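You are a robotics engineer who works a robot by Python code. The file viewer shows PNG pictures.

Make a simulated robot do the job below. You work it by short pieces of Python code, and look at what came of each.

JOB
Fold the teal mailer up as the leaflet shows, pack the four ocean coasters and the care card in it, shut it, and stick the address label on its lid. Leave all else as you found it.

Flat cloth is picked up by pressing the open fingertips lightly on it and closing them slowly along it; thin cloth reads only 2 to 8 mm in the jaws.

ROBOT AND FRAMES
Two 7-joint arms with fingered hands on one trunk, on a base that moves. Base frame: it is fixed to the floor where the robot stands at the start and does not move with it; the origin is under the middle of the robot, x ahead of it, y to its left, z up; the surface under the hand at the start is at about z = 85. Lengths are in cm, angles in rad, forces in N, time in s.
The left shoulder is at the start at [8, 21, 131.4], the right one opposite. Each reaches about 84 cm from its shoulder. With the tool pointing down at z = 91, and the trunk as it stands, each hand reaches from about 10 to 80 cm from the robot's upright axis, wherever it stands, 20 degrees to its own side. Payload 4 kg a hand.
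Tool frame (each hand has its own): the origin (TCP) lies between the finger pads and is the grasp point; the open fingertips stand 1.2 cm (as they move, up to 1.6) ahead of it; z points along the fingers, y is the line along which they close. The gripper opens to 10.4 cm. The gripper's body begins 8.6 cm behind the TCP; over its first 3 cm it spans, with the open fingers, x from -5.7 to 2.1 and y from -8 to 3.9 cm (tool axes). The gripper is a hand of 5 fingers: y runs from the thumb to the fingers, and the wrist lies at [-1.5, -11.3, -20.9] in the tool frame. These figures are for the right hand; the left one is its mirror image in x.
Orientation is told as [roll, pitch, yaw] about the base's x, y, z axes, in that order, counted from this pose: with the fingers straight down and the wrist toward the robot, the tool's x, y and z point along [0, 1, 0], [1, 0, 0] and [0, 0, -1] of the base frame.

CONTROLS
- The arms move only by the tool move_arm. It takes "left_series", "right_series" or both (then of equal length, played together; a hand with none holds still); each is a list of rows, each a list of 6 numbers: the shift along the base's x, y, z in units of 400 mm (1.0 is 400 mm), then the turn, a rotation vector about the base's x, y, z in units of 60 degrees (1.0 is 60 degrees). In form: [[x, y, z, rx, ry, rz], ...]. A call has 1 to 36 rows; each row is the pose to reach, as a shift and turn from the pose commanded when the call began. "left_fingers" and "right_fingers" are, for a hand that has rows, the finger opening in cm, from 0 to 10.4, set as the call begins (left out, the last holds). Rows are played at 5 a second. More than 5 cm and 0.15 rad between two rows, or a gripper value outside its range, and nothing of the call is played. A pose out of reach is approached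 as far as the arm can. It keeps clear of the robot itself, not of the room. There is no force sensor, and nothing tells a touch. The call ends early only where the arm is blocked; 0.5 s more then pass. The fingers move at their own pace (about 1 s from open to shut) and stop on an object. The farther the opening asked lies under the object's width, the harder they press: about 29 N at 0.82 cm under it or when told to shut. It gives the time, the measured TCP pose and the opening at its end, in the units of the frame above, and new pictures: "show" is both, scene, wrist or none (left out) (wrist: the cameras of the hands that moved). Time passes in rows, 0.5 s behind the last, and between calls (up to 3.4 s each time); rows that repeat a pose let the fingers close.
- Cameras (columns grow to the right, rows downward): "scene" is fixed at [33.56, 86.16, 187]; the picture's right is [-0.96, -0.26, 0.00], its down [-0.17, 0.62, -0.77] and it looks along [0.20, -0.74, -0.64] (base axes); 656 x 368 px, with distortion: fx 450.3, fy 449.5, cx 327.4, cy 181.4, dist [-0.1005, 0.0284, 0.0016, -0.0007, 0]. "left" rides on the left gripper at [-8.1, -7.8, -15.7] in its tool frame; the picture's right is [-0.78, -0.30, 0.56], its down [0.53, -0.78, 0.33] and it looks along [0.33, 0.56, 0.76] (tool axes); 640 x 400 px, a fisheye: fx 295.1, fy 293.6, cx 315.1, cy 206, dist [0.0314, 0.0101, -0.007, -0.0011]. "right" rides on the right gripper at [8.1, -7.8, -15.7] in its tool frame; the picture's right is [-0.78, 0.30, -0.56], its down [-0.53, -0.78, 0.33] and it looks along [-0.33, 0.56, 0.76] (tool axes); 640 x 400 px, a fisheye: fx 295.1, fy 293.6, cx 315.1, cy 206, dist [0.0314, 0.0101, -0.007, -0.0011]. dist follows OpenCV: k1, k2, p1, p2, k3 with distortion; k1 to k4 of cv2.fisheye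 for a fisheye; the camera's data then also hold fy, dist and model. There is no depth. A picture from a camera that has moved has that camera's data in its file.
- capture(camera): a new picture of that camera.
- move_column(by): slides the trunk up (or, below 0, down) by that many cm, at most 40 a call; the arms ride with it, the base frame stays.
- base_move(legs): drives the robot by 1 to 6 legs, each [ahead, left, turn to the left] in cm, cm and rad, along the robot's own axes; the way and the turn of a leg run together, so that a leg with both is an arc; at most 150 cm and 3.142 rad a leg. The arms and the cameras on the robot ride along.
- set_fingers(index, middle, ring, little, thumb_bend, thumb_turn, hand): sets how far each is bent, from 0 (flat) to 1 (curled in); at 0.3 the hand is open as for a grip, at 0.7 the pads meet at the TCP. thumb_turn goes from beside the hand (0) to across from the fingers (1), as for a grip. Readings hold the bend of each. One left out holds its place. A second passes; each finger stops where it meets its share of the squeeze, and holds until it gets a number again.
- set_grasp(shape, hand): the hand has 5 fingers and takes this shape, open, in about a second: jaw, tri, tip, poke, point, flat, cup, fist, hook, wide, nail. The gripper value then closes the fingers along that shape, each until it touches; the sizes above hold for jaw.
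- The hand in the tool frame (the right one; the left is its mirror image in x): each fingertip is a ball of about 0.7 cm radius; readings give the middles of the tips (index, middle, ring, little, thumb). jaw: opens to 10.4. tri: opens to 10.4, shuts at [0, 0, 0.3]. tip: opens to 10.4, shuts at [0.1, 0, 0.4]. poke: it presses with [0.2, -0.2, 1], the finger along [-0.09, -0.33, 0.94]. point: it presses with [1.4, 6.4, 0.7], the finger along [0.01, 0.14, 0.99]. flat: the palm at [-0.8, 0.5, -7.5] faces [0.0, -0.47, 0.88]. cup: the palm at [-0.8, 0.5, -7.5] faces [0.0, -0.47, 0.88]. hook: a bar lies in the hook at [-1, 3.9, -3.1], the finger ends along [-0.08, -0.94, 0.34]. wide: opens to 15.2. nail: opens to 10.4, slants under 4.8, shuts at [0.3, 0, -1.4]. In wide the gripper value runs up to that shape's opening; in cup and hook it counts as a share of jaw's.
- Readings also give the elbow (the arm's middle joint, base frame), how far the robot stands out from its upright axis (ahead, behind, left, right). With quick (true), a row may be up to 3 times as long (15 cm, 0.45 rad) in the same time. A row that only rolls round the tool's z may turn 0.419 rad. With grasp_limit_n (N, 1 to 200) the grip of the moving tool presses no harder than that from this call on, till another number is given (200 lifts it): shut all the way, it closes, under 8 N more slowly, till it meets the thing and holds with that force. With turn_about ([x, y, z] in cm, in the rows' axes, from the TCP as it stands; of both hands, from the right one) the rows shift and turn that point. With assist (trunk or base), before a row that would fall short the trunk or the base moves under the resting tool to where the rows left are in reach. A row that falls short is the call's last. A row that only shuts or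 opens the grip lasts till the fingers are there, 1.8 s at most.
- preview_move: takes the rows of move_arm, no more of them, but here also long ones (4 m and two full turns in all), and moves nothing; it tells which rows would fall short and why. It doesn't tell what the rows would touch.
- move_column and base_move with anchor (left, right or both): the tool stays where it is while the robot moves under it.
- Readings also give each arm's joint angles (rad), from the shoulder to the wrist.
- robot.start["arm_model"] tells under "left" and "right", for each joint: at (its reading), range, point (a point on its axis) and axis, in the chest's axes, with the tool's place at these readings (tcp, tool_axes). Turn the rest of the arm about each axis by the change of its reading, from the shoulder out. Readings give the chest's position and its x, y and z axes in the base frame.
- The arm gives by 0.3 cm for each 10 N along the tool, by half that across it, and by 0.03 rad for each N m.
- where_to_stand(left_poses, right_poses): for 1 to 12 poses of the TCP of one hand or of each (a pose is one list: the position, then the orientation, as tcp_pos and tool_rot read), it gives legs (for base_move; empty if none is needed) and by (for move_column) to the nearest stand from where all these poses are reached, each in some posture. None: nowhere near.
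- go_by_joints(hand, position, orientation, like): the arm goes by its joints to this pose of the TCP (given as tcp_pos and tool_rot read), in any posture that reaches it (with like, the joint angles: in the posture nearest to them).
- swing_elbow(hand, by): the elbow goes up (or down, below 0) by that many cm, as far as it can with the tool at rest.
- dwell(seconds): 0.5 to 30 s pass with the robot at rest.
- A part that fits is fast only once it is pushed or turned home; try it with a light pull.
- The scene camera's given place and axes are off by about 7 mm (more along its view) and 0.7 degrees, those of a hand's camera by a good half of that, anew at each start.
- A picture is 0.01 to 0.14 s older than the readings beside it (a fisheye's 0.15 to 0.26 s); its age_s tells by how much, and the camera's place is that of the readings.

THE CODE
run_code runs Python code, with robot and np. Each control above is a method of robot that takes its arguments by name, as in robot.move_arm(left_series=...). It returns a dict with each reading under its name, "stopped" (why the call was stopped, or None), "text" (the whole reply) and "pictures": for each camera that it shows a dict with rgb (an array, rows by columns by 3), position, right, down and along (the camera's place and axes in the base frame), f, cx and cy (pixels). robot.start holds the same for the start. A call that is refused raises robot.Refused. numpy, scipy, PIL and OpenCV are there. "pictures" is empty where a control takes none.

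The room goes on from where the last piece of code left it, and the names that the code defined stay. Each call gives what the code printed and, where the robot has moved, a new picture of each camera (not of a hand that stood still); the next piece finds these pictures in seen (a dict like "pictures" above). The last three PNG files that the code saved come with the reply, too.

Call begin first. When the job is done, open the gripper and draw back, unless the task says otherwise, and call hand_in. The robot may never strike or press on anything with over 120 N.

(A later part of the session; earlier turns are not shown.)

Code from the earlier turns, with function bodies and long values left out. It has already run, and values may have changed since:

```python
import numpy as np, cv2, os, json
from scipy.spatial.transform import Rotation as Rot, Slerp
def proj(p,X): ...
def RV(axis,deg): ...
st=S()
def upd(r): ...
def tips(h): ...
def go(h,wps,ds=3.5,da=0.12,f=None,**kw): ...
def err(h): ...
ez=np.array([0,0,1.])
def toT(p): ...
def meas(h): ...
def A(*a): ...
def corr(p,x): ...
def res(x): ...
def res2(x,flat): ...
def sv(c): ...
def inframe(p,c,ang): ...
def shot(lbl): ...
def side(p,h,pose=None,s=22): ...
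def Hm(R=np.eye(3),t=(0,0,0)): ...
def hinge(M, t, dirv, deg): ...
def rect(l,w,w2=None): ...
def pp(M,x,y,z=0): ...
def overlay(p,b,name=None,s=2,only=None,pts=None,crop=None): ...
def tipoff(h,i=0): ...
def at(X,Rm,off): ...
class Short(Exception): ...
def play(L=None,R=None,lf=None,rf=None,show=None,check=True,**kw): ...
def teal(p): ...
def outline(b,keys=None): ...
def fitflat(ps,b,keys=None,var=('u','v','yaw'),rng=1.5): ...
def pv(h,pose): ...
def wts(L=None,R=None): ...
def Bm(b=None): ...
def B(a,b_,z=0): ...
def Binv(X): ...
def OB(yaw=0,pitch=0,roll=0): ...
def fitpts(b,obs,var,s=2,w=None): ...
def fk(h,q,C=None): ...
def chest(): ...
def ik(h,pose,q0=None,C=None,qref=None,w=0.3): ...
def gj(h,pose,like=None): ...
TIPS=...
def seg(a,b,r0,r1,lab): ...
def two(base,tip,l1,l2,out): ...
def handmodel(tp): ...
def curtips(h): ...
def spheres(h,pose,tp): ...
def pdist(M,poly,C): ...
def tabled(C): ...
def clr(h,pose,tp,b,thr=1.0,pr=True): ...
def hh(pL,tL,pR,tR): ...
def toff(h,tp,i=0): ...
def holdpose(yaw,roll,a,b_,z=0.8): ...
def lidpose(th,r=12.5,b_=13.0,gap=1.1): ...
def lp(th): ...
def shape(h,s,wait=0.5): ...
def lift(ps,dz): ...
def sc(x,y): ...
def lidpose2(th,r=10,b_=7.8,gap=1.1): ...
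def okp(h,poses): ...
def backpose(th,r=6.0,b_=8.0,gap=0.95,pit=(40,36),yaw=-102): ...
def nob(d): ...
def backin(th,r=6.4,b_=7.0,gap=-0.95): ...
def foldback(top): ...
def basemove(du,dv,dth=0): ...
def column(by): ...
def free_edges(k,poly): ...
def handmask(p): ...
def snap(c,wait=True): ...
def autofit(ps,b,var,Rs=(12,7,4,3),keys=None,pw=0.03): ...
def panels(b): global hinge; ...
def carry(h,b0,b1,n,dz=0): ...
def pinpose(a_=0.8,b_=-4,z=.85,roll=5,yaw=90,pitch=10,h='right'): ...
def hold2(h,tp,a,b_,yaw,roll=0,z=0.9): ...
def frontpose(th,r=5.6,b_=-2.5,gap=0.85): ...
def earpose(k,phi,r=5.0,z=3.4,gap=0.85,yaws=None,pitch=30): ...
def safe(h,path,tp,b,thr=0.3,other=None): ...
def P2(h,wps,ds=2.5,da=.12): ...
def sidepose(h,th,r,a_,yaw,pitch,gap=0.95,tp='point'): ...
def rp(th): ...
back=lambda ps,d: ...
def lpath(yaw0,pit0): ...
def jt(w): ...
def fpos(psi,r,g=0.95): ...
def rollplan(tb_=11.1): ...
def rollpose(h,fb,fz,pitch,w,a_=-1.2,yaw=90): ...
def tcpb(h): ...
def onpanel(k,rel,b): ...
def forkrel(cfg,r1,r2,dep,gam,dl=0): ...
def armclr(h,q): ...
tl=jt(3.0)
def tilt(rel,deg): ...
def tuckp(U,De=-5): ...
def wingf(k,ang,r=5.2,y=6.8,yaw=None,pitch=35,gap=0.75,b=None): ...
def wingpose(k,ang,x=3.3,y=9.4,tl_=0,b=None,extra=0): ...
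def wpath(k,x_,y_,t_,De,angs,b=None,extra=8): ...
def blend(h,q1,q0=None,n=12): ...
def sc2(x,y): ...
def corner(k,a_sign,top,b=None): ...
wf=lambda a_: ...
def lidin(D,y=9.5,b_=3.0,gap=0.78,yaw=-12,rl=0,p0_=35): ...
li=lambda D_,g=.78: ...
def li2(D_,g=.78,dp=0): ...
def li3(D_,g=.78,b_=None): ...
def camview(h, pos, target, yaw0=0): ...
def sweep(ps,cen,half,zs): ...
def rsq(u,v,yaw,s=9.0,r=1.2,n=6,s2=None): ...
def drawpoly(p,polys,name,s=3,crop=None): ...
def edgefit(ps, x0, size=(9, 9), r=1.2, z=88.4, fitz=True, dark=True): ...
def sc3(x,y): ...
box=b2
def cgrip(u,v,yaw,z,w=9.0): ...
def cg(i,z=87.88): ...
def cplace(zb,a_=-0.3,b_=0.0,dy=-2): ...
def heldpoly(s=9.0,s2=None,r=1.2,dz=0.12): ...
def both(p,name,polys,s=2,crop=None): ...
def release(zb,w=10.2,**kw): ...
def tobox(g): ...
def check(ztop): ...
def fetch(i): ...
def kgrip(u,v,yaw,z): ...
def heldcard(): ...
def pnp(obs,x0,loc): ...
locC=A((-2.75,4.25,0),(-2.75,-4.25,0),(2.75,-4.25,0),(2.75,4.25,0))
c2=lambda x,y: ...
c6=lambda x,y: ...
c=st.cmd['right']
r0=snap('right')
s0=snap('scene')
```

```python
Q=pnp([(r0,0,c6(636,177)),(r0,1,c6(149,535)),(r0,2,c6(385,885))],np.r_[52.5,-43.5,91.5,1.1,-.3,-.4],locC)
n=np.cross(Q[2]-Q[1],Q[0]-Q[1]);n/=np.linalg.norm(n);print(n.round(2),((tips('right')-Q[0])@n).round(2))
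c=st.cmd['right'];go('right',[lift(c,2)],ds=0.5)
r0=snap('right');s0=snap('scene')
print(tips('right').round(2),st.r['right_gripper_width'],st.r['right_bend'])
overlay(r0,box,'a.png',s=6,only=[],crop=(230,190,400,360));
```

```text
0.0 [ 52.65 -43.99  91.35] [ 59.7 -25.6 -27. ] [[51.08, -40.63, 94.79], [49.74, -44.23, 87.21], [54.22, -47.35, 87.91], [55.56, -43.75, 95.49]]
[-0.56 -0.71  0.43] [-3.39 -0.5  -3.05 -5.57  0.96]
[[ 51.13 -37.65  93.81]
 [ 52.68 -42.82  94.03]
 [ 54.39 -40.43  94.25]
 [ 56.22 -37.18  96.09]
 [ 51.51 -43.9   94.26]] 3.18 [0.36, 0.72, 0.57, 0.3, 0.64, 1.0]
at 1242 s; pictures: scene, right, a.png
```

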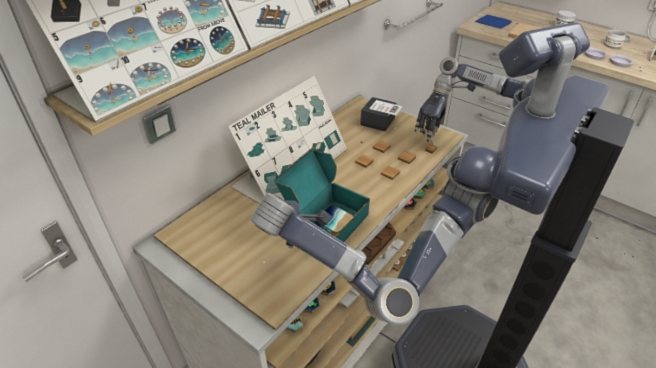

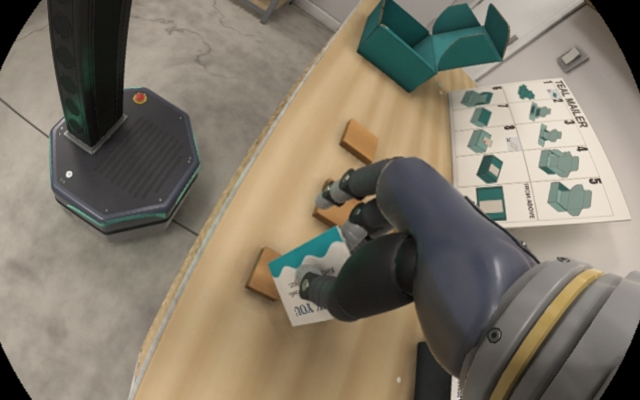

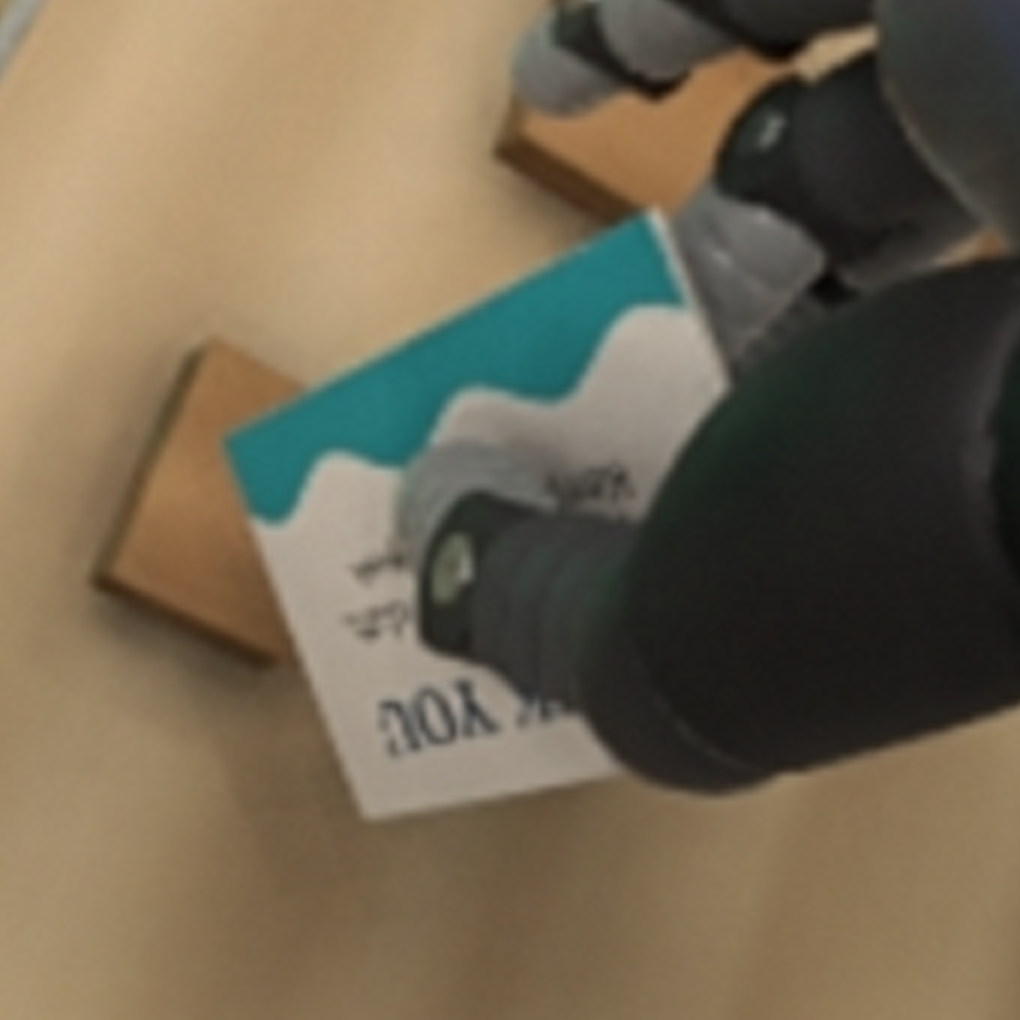

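```python
Q=pnp([(r0,0,c6(648,212)),(r0,1,c6(222,443)),(r0,2,c6(366,820))],np.r_[52.5,-43.5,93.5,1.3,-.5,-.5],locC)
n=np.cross(Q[2]-Q[1],Q[0]-Q[1]);n/=np.linalg.norm(n);print(n.round(2),((tips('right')-Q[0])@n).round(2))
upd(robot.dwell(seconds=4));r0=snap('right')
print(tips('right').round(2),st.r['right_gripper_width'],st.r['right_bend'])
overlay(r0,box,'a.png',s=6,only=[],crop=(230,190,400,360));
```

```text
0.0 [ 52.65 -43.89  92.98] [ 74.2 -34.4 -37.2] [[51.19, -41.25, 97.04], [50.35, -42.51, 88.68], [54.11, -46.53, 88.91], [54.94, -45.26, 97.27]]
[-0.72 -0.67  0.17] [-2.92 -0.55 -3.35 -6.53  1.06]
[[ 51.13 -37.65  93.81]
 [ 52.68 -42.82  94.03]
 [ 54.39 -40.43  94.25]
 [ 56.22 -37.18  96.09]
 [ 51.51 -43.9   94.26]] 3.18 [0.36, 0.72, 0.57, 0.3, 0.64, 1.0]
at 1246 s; pictures: scene, a.png
```

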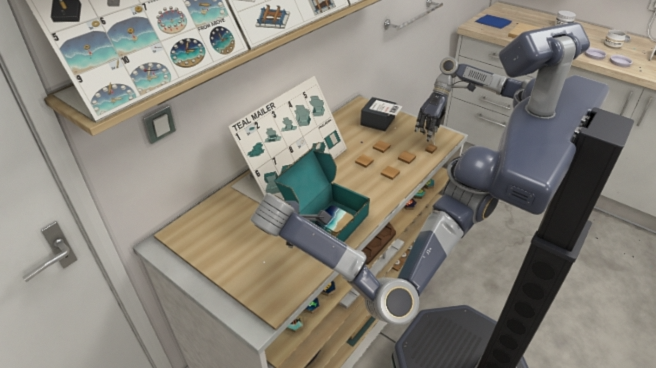

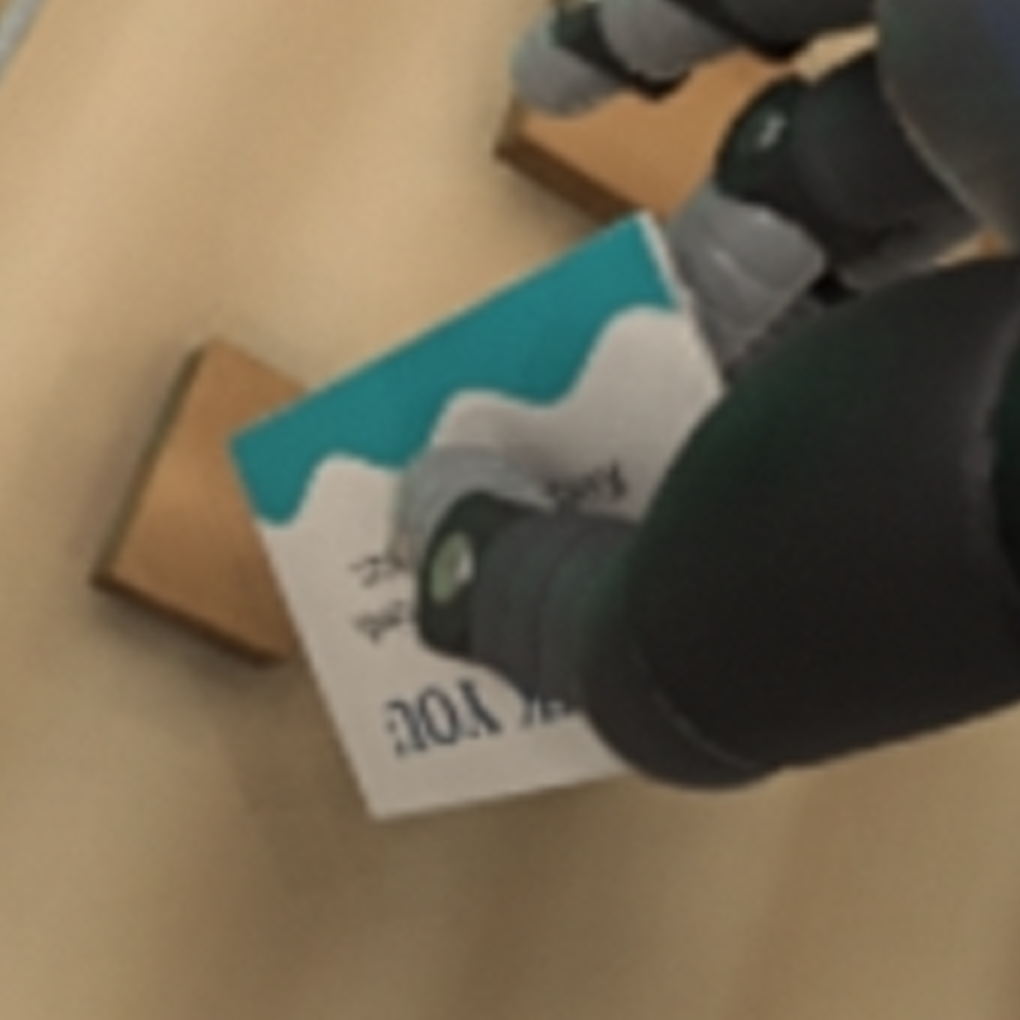

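```python
Q=pnp([(r0,0,c6(641,212)),(r0,1,c6(228,444)),(r0,2,c6(372,819))],np.r_[52.5,-43.5,93.5,1.3,-.5,-.5],locC)
n=np.cross(Q[2]-Q[1],Q[0]-Q[1]);n/=np.linalg.norm(n);dd=((tips('right')-Q[0])@n);print(n.round(2),dd.round(2))
sh_=(dd[1]+dd[4])/2;cp=np.array(r0['position']);k_=1-sh_/((cp-Q.mean(0))@n);Q2=Q+(cp-Q.mean(0))*(1-k_);print(Q2.round(2))
e1=(Q2[2]-Q2[1])/5.5;e2=(Q2[0]-Q2[1])/8.5;Mc=Hm(np.array([e1,e2,np.cross(e1,e2)]).T,(Q2[1]+Q2[2])/2)
pm=meas('right');relK=np.linalg.inv(Mc)@Hm(pm[1],pm[0])
def kpose(a_,b_,z_,tilt_,az=0):
    f=RV(ez,box['yaw']+az)@A(1,0,0);e2=f*np.cos(np.radians(tilt_))+ez*np.sin(np.radians(tilt_));e1=np.cross(f,ez)
    G=Hm(np.array([e1,e2,np.cross(e1,e2)]).T,B(a_,b_,z_))@relK;return (G[:3,3],G[:3,:3])
tk=curtips('right')
for z_,t_ in [(9,80),(2.7,75),(2.7,60)]:
    p_=kpose(-3.8,-.5,z_,t_);print(p_[0].round(1),clr('right',p_,tk,box,2),[Binv(p_[0]+p_[1]@t).round(1).tolist() for t in tk],pv('right',p_))
c=st.cmd['right'];pU=kpose(-3.8,-.5,9.5,80)
pth=P2('right',[(A(55,-35,94.5),c[1]),(A(55,-14,95.5),pU[1]),(A(54.5,-7,102),pU[1]),pU],2.0);safe('right',pth,tk,box,1,other=(st.cmd['left'],tl));play(R=pth)
def heldcard():
    pm=meas('right');M=Hm(pm[1],pm[0])@np.linalg.inv(relK);return np.array([pp(M,*q) for q in [(-2.75,8.5),(-2.75,0),(2.75,0),(2.75,8.5)]])
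r0=snap('right');l0=snap('left');both(r0,'a.png',[heldcard()],s=3,crop=(120,100,450,400));both(l0,'b.png',[heldcard()],s=4,crop=(240,0,520,220))
```

```text
0.0 [ 52.67 -43.86  92.92] [ 75.  -35.2 -36.7] [[51.14, -41.25, 96.98], [50.45, -42.46, 88.59], [54.2, -46.47, 88.86], [54.88, -45.27, 97.25]]
[-0.73 -0.67  0.16] [-2.9  -0.53 -3.34 -6.56  1.08]
[[ 50.96 -41.39  97.34]
 [ 50.28 -42.59  88.95]
 [ 54.03 -46.61  89.22]
 [ 54.71 -45.41  97.61]]
[ 54.5  13.1 100.7] {} [[0.3, 5.0, 13.9], [-2.1, 0.2, 14.0], [0.8, 0.8, 14.2], [4.4, 1.8, 16.0], [-3.7, 0.2, 14.2]] every row is in reach
[54.9 13.2 94.3] {} [[0.7, 5.0, 7.2], [-1.7, 0.2, 7.5], [1.2, 0.8, 7.4], [4.9, 1.8, 8.9], [-3.2, 0.2, 7.9]] every row is in reach
[56.2 13.2 93.8] {'K:little': 0.0, 'K:ring': 2.0, 'K:little_tip': -0.2, 'D:little': -0.2, 'D:ring': 1.9, 'D:little_tip': -0.2} [[1.7, 5.0, 5.9], [-0.5, 0.2, 6.8], [2.3, 0.8, 6.0], [6.3, 1.8, 6.5], [-1.9, 0.2, 7.6]] every row is in reach
at 1254 s; pictures: scene, right, a.png, b.png
```

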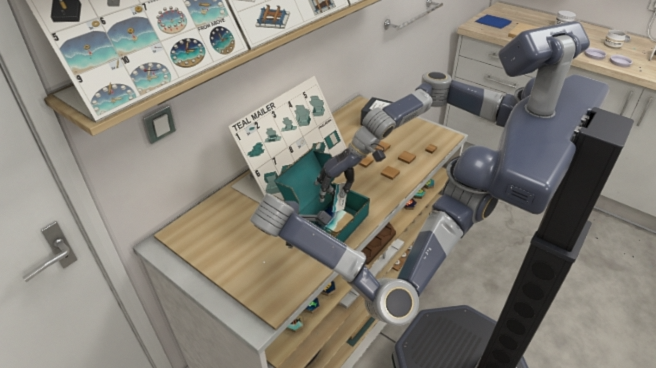

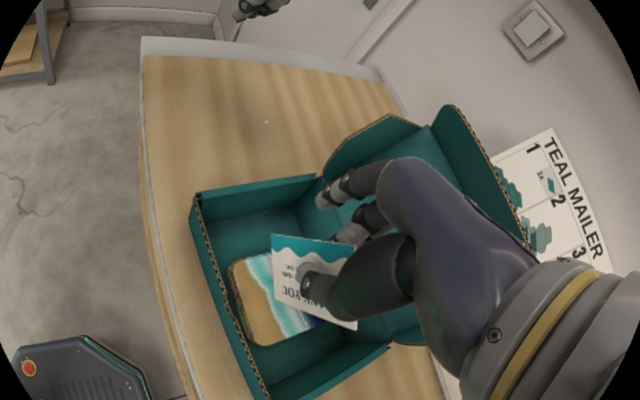

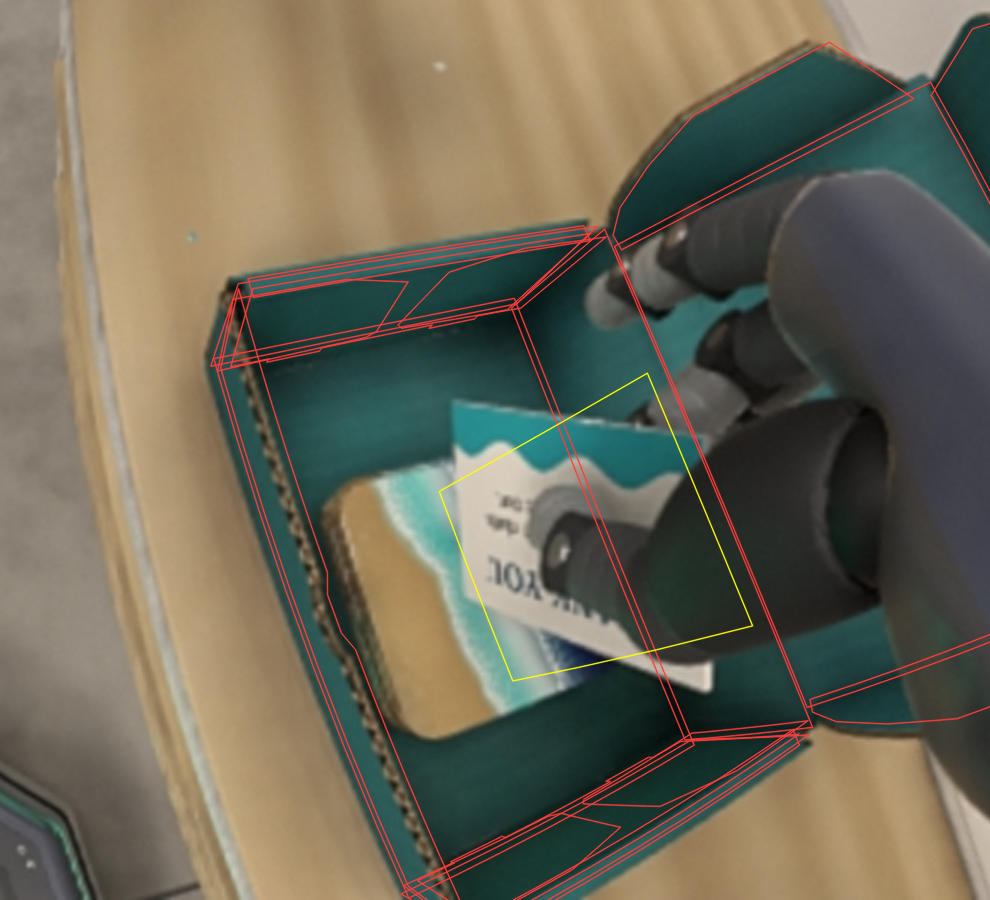

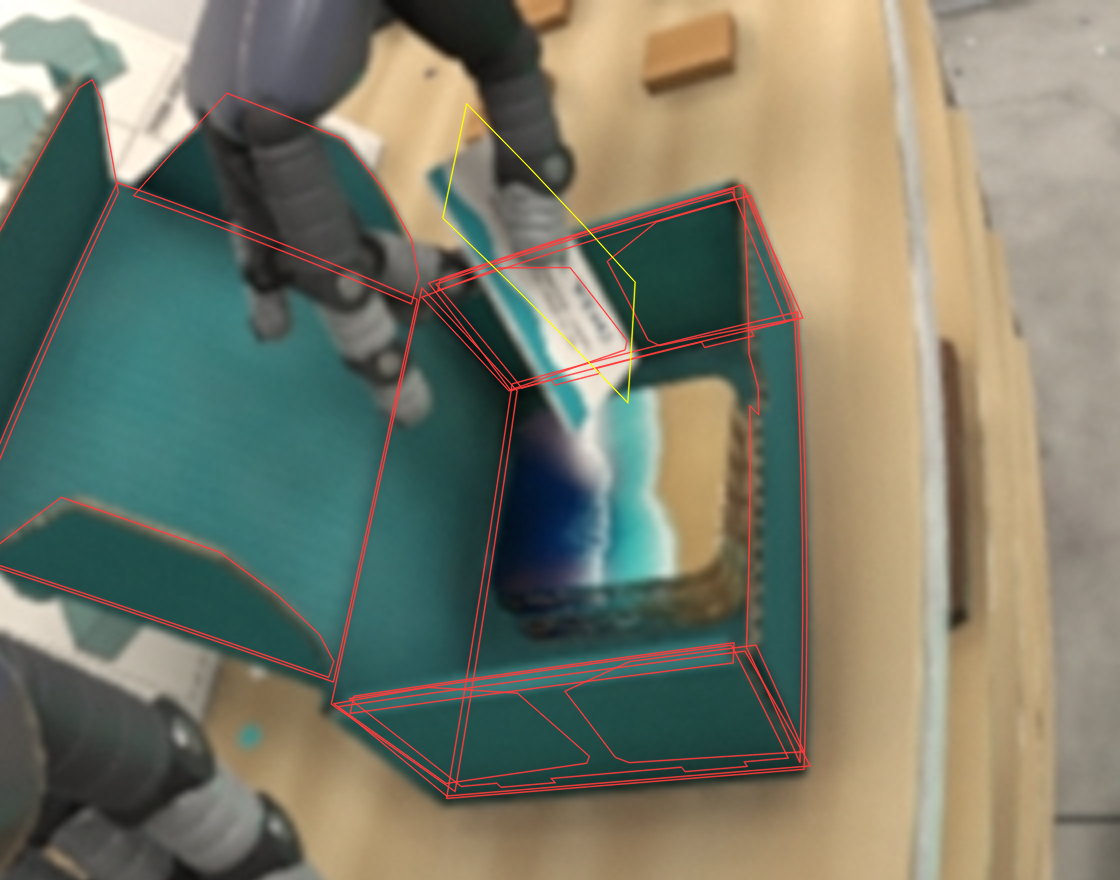

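```python
c3=lambda x,y:(120+(x+.5)/3-.5,100+(y+.5)/3-.5);c4_=lambda x,y:(240+(x+.5)/4-.5,(y+.5)/4-.5)
H=heldcard();x0=np.r_[H.mean(0),Rot.from_matrix(np.array([(H[2]-H[1])/5.5,(H[0]-H[1])/8.5,np.cross((H[2]-H[1])/5.5,(H[0]-H[1])/8.5)]).T).as_rotvec()]
Q=pnp([(r0,1,c3(452,401)),(r0,2,c3(466,595)),(r0,3,c3(712,692)),(l0,1,c4_(581,433)),(l0,0,c4_(427,178)),(l0,2,c4_(633,357))],x0,locC)
e1=(Q[2]-Q[1])/5.5;e2=(Q[0]-Q[1])/8.5;n=np.cross(e1,e2);Mc=Hm(np.array([e1,e2,n]).T,(Q[1]+Q[2])/2)
print([Binv(q).round(2).tolist() for q in Q],n.round(2))
print([(np.linalg.inv(Mc)@np.r_[t,1])[:3].round(2).tolist() for t in tips('right')[[1,4]]])
r0=snap('right');overlay(r0,box,'a.png',s=3,only=[],crop=(120,100,450,400),pts=Q);
```

```text
1.89 [54.7  12.08 99.36] [ 78.8 -48.3 -93.5] [[55.59, 12.69, 104.3], [54.17, 16.42, 96.8], [53.81, 11.47, 94.41], [55.23, 7.75, 101.92]]
[[-1.69, 0.37, 17.9], [-2.95, 4.15, 10.4], [-3.53, -0.77, 8.01], [-2.27, -4.56, 15.52]] [-0.98 -0.01  0.18]
[[-0.88, 5.2, -0.53], [-0.94, 5.21, 1.05]]
at 1255 s; pictures: scene, a.png
```

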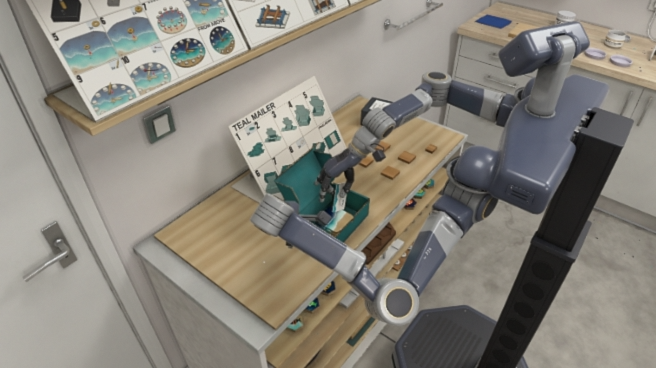

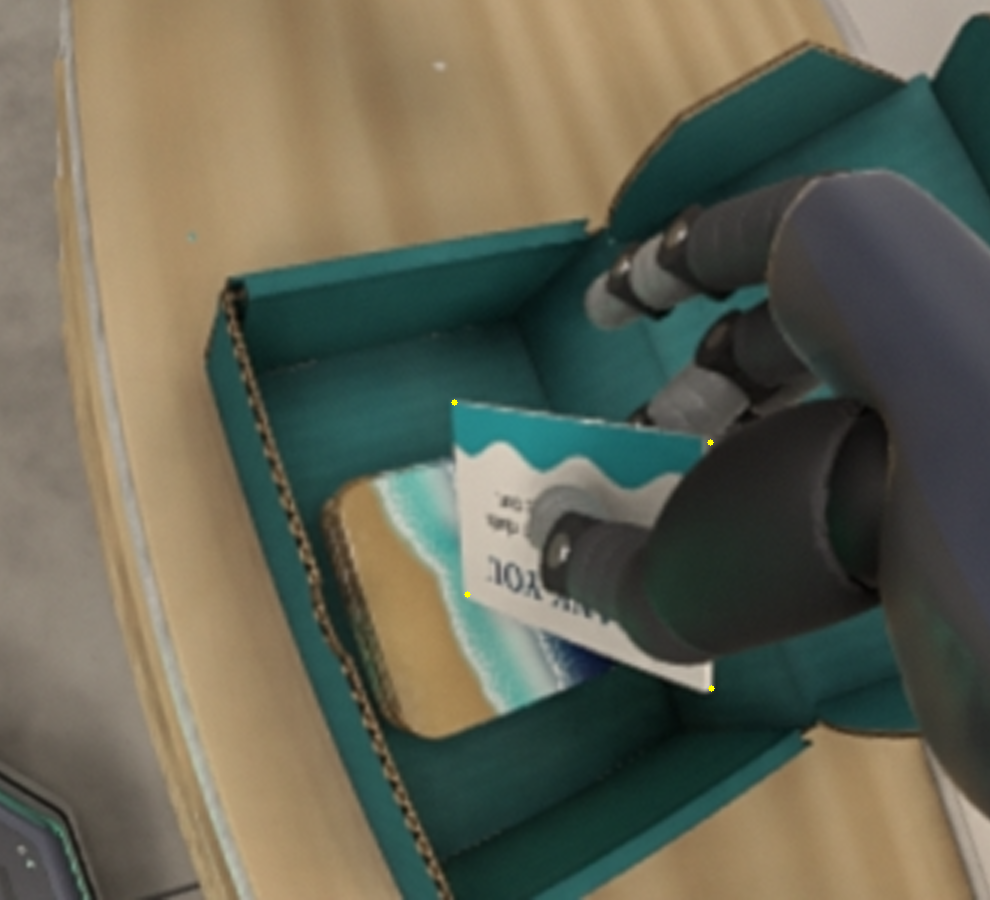

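```python
pF=kpose(-3.9,-.5,2.62,73);bdir=Bm()[:3,1]
arc=[]
for ang in np.radians(np.linspace(9,35,6)):
    arc.append((pF[0]+bdir*(6.35*np.sin(ang)-3.65)+ez*(6.35*np.cos(ang)-5.2)*0.96,pF[1]))
pth=P2('right',[lift(arc[0],4),lift(arc[0],0.8)],1.0)+P2('right',[lift(arc[0],0.4)],9)[-1:]+arc
safe('right',pth,tk,box,0.6);play(R=pth)
print(err('right'),st.r['right_gripper_width'])
r0=snap('right');l0=snap('left');both(r0,'a.png',[heldcard()],s=3,crop=(120,100,450,400));both(l0,'b.png',[heldcard()],s=4,crop=(240,0,520,220))
```

```text
(array([ 0.08, -0.03, -0.13]), array([-0.42,  0.02, -0.12])) 3.27
at 1259 s; pictures: scene, right, a.png, b.png
```

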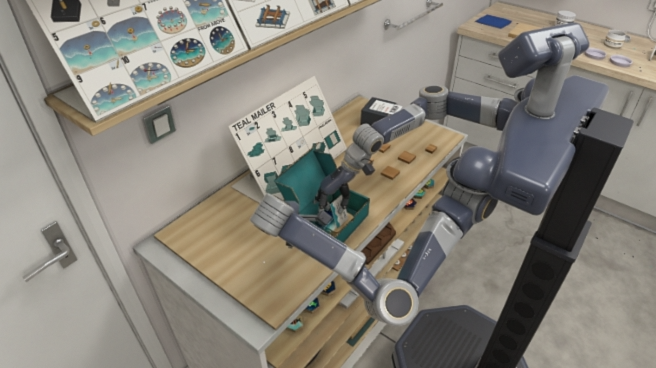

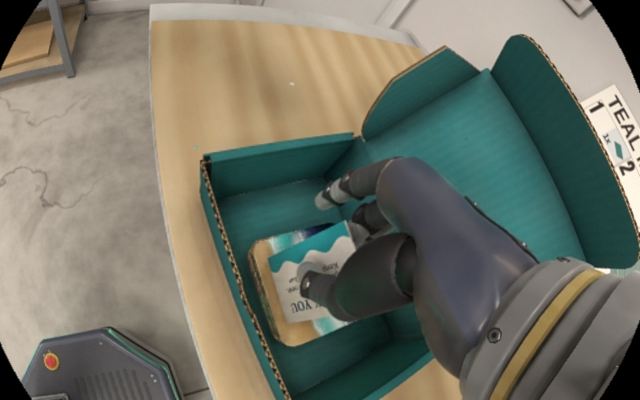

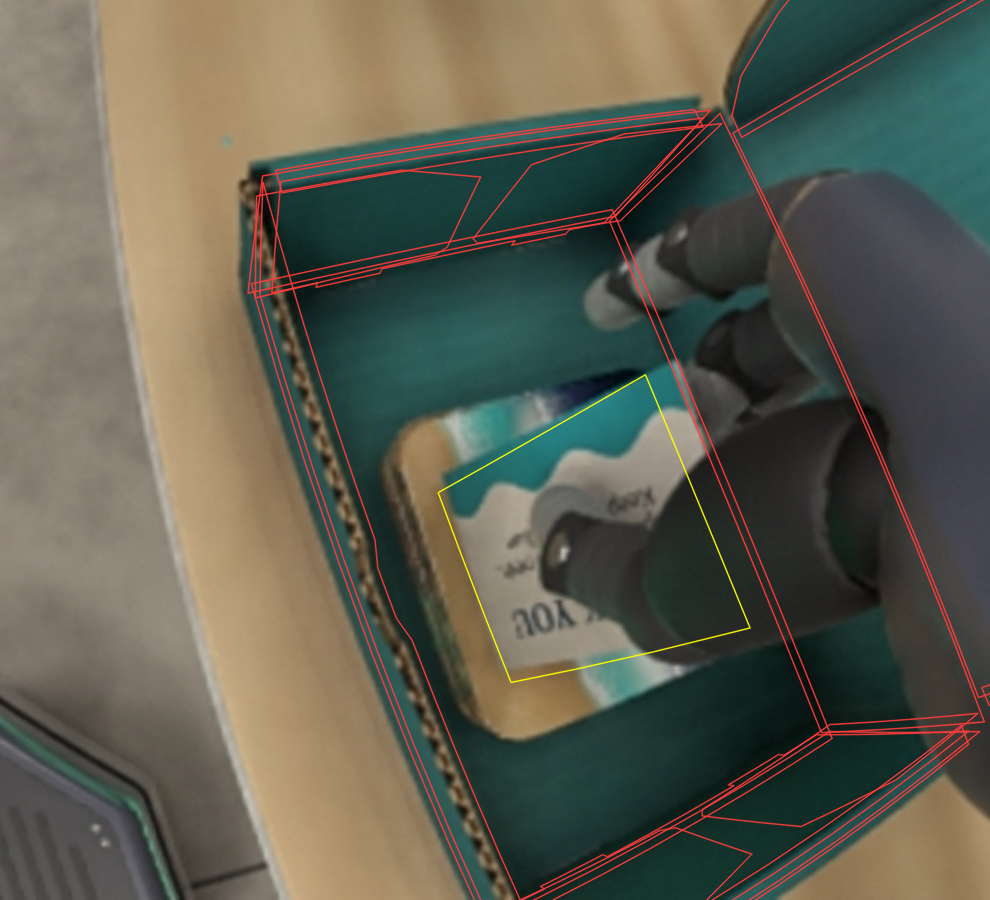

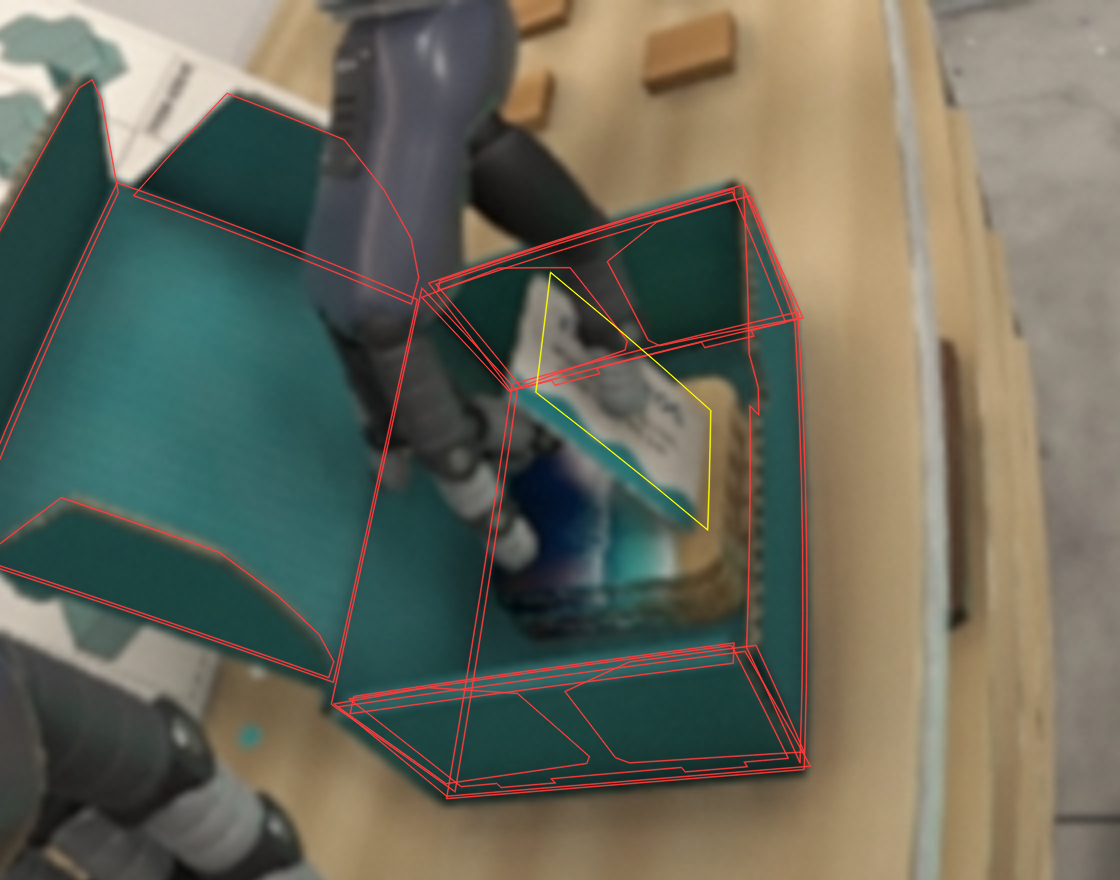

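```python
import inspect
print(box)
print(TIPS)
pm=meas('right');tp=curtips('right')
print('tips B',np.array([Binv(pm[0]+pm[1]@t) for t in tp]).round(2))
print('card',np.array([Binv(q) for q in heldcard()]).round(2))
pL=snap('left');pS=snap('scene');pR=snap('right')
overlay(pL,box,'a.png',2,only=[]);overlay(pS,box,'b.png',4,only=[],crop=(150,88,470,308));overlay(pR,box,'c.png',2,only=[]);
```

```text
{'u': 57.3, 'v': 12.4, 'yaw': 2.55, 'z': 86.4, 'F': 87, 'K': 84.66, 'FL': 90, 'FR': 90, 'KL': 90, 'KR': 90, 'L': 90, 'L1': 90, 'L2': 90, 'R': 90, 'R1': 90, 'R2': 90, 'D': -28.25, 'WL': 83, 'WR': 88, 'U': 69.14, 'sc': 99.2, 'hz': 2.0}
{'jaw': [[0.55, 5.87, 0.3], [-1.11, 5.89, 0.44], [-2.82, 5.91, 0], [-4.31, 5.68, -1.9], [0, -5.88, 0.26]], 'poke': [[0.19, 0.1, 0.3], [-0.85, -0.4, -4.7], [-2.47, -0.7, -5.54], [-3.8, -0.9, -6.15], [0.65, -0.3, -4.1]], 'point': [[1.42, 6.34, 0], [-0.95, -0.68, -5.73], [-2.55, -1, -6.18], [-3.79, -1.03, -6.57], [1.75, 3.08, -2.72]], 'long': [[1.15, 9.59, -2.5], [-0.95, -0.68, -5.73], [-2.55, -1, -6.18], [-3.79, -1.03, -6.57], [1.75, 3.08, -2.72]], 'shut': [[0.6, 0.7, 0.4], [-1.1, 0.7, 0.4], [-2.7, 0.8, 0], [-4.2, 1, -1.2], [0, -0.8, 0.3]]}
tips B [[ 0.83  4.99  6.85]
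 [-1.39  0.19  7.15]
 [ 1.34  0.72  7.04]
 [ 5.13  1.75  8.41]
 [-2.9   0.28  7.65]]
card [[-1.34  2.23 10.61]
 [-3.83  2.17  2.48]
 [-3.84 -3.33  2.52]
 [-1.35 -3.27 10.65]]
at 1261 s; pictures: scene, a.png, b.png, c.png
```

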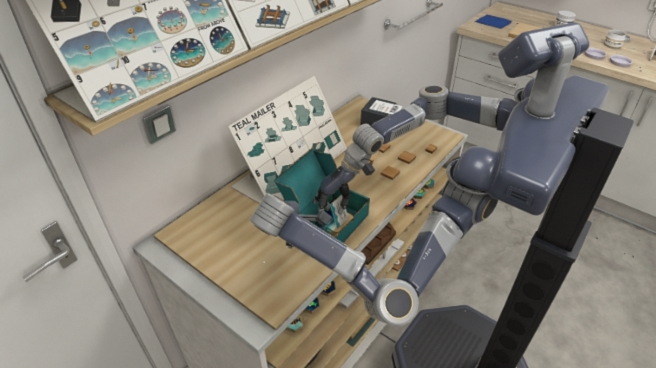

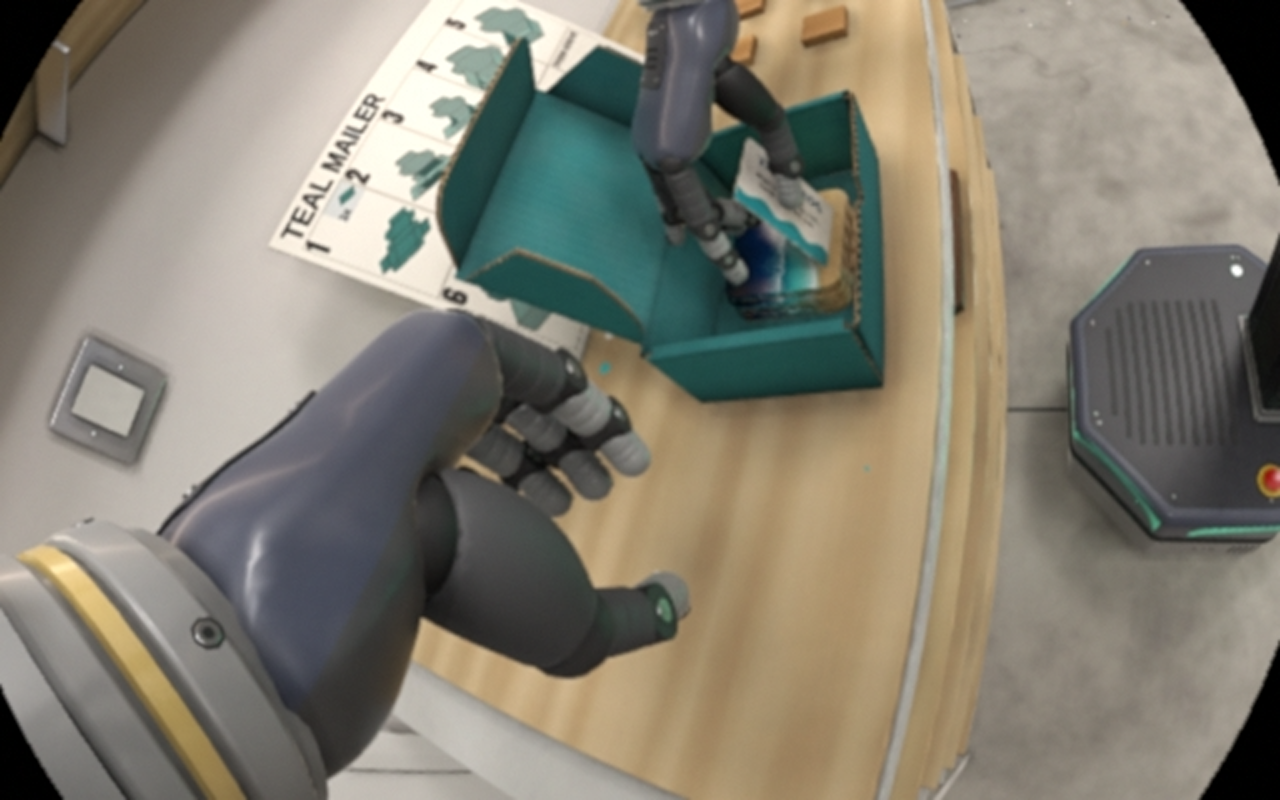

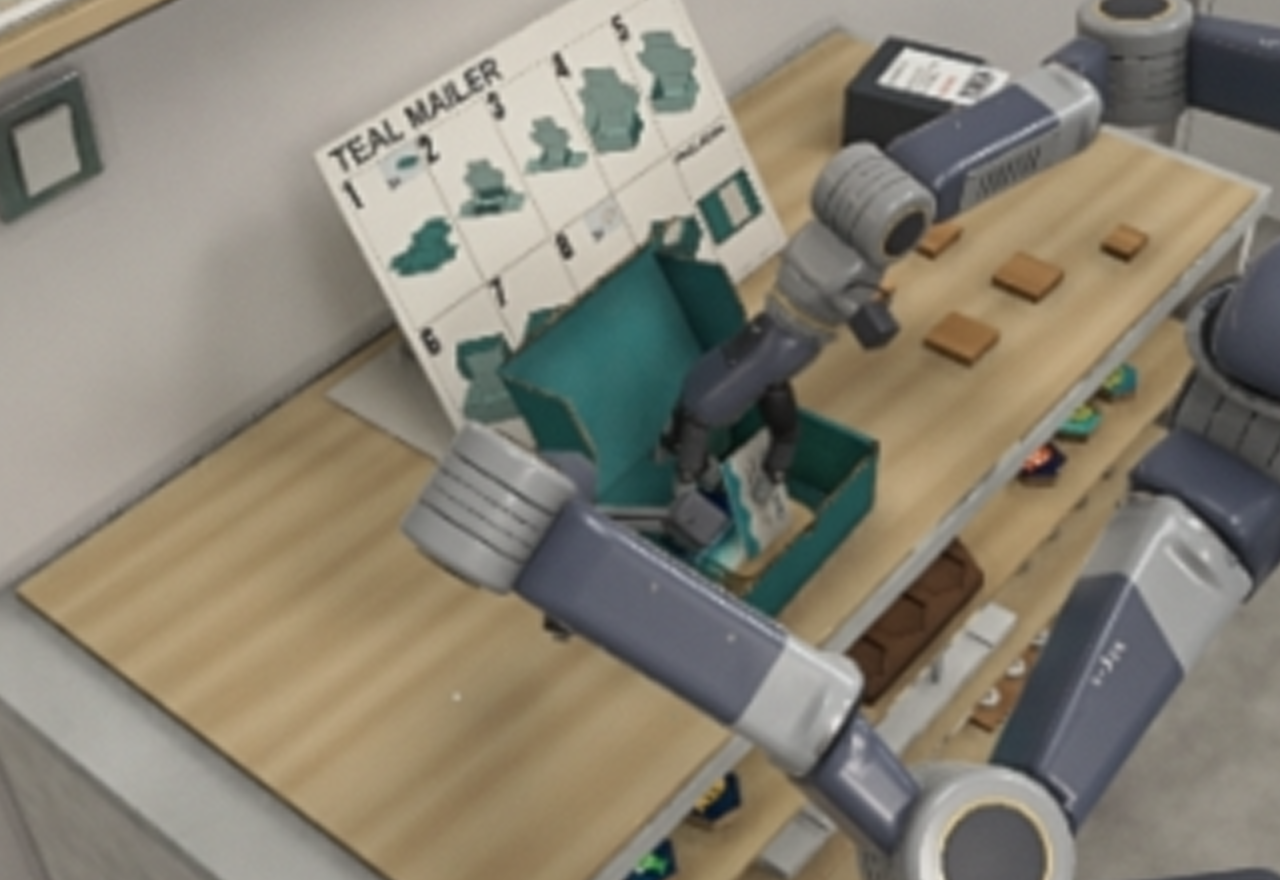

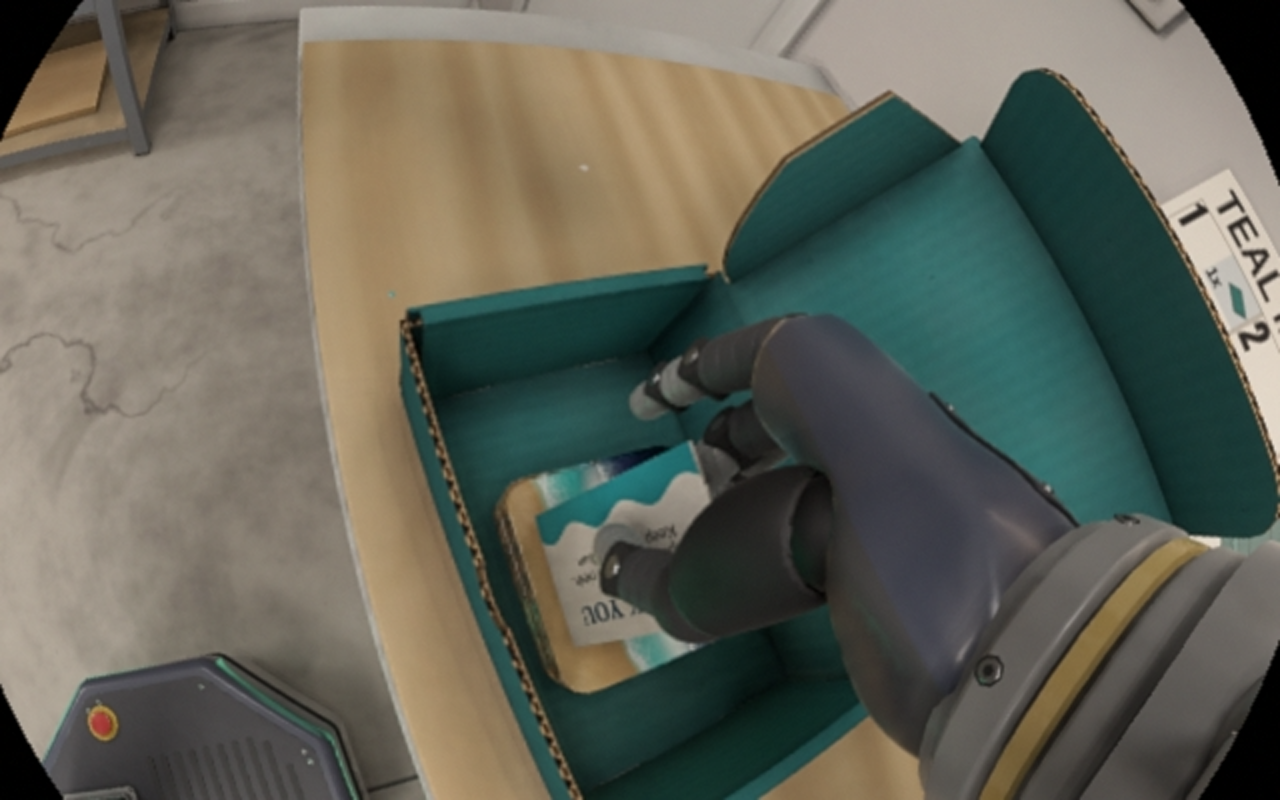

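```python
def ptips(h):
    pm=meas(h);return np.array([Binv(pm[0]+pm[1]@t) for t in curtips(h)]).round(2)
c=st.cmd['right']
play(R=[c]*5,rf=3.0)
print(ptips('right'))
pL=snap('left');pR=snap('right')
overlay(pL,box,'a.png',4,only=[],crop=(280,20,480,220));overlay(pR,box,'c.png',3,only=[],crop=(170,120,470,400));
```

```text
[[ 0.83  4.99  6.85]
 [-1.39  0.19  7.15]
 [ 1.34  0.72  7.04]
 [ 5.13  1.75  8.41]
 [-2.9   0.28  7.65]]
at 1263 s; pictures: scene, a.png, c.png
```

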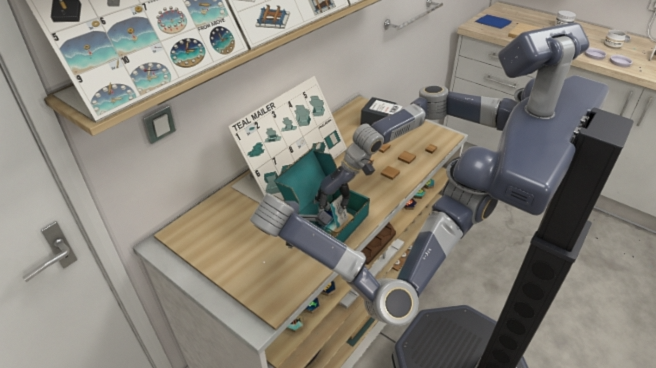

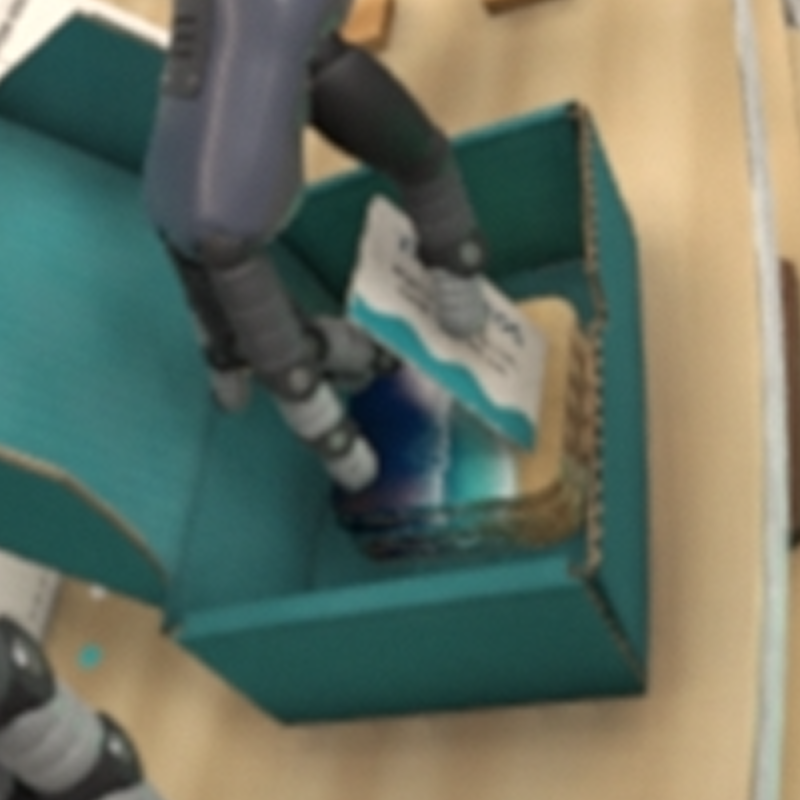

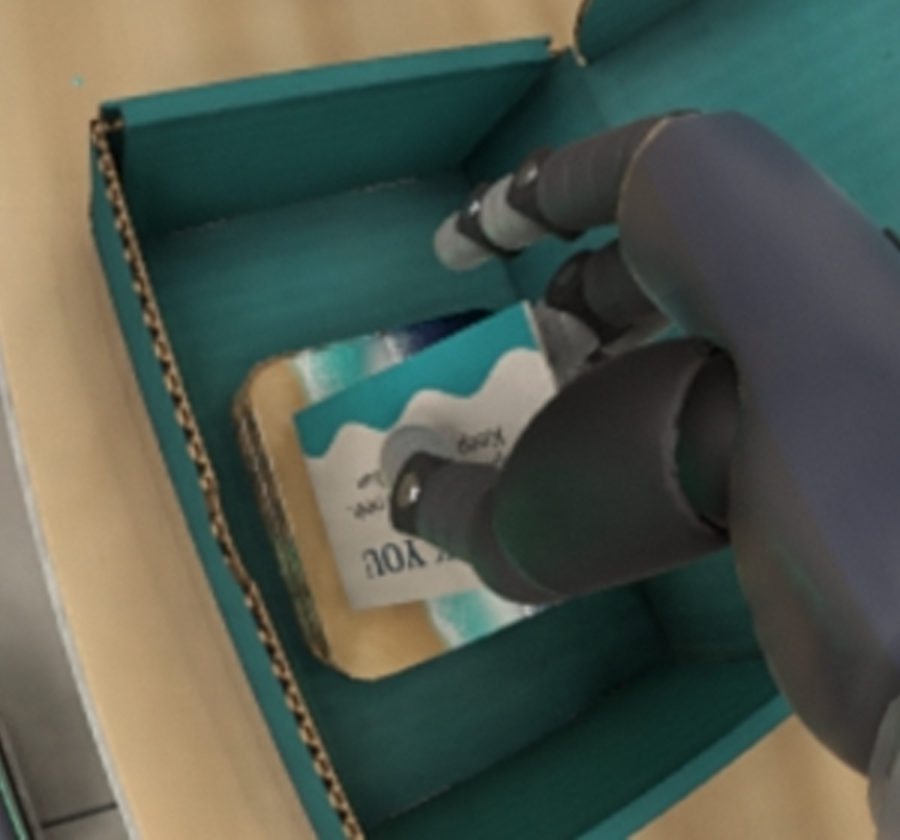

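```python
upd(robot.set_fingers(thumb_bend=0.55,little=0.5,middle=0.70,hand='right'))
print(ptips('right'),st.r['right_bend'])
c=st.cmd['right'];tp=curtips('right');fa=Bm()[:3,0];fb=Bm()[:3,1]
for d in [(0,0,0),(1,0,0),(2,0,0),(3,0,0),(3,0,1),(3.5,0,2),(3.5,0,3),(3,0,5),(2,0,8),(0,0,12)]:
    print(d,clr('right',(c[0]+fa*d[0]+fb*d[1]+ez*d[2],c[1]),tp,box,1.5))
pL=snap('left');pR=snap('right')
overlay(pL,box,'a.png',4,only=[],crop=(280,20,480,220));overlay(pR,box,'c.png',3,only=[],crop=(170,120,470,400));
```

```text
[[ 0.83  4.99  6.85]
 [-1.03  0.65  7.02]
 [ 1.34  0.72  7.04]
 [ 4.42  0.87  7.92]
 [-3.89 -1.29  7.54]] [0.36, 0.69, 0.57, 0.43, 0.54, 1.0]
(0, 0, 0) {}
(1, 0, 0) {'K:little_tip': 1.3, 'D:little_tip': 1.3}
(2, 0, 0) {'K:little_tip': 0.6, 'D:little': 0.8, 'D:little_tip': 0.5}
(3, 0, 0) {'K:little_tip': 0.3, 'D:little': 0.0, 'D:little_tip': -0.4}
(3, 0, 1) {'K:little_tip': 1.3, 'D:little': 0.6, 'D:little_tip': 0.2}
(3.5, 0, 2) {'D:little': 0.7, 'D:little_tip': 0.3}
(3.5, 0, 3) {'D:little': 1.3, 'D:little_tip': 0.9}
(3, 0, 5) {}
(2, 0, 8) {}
(0, 0, 12) {}
at 1265 s; pictures: scene, right, a.png, c.png
```

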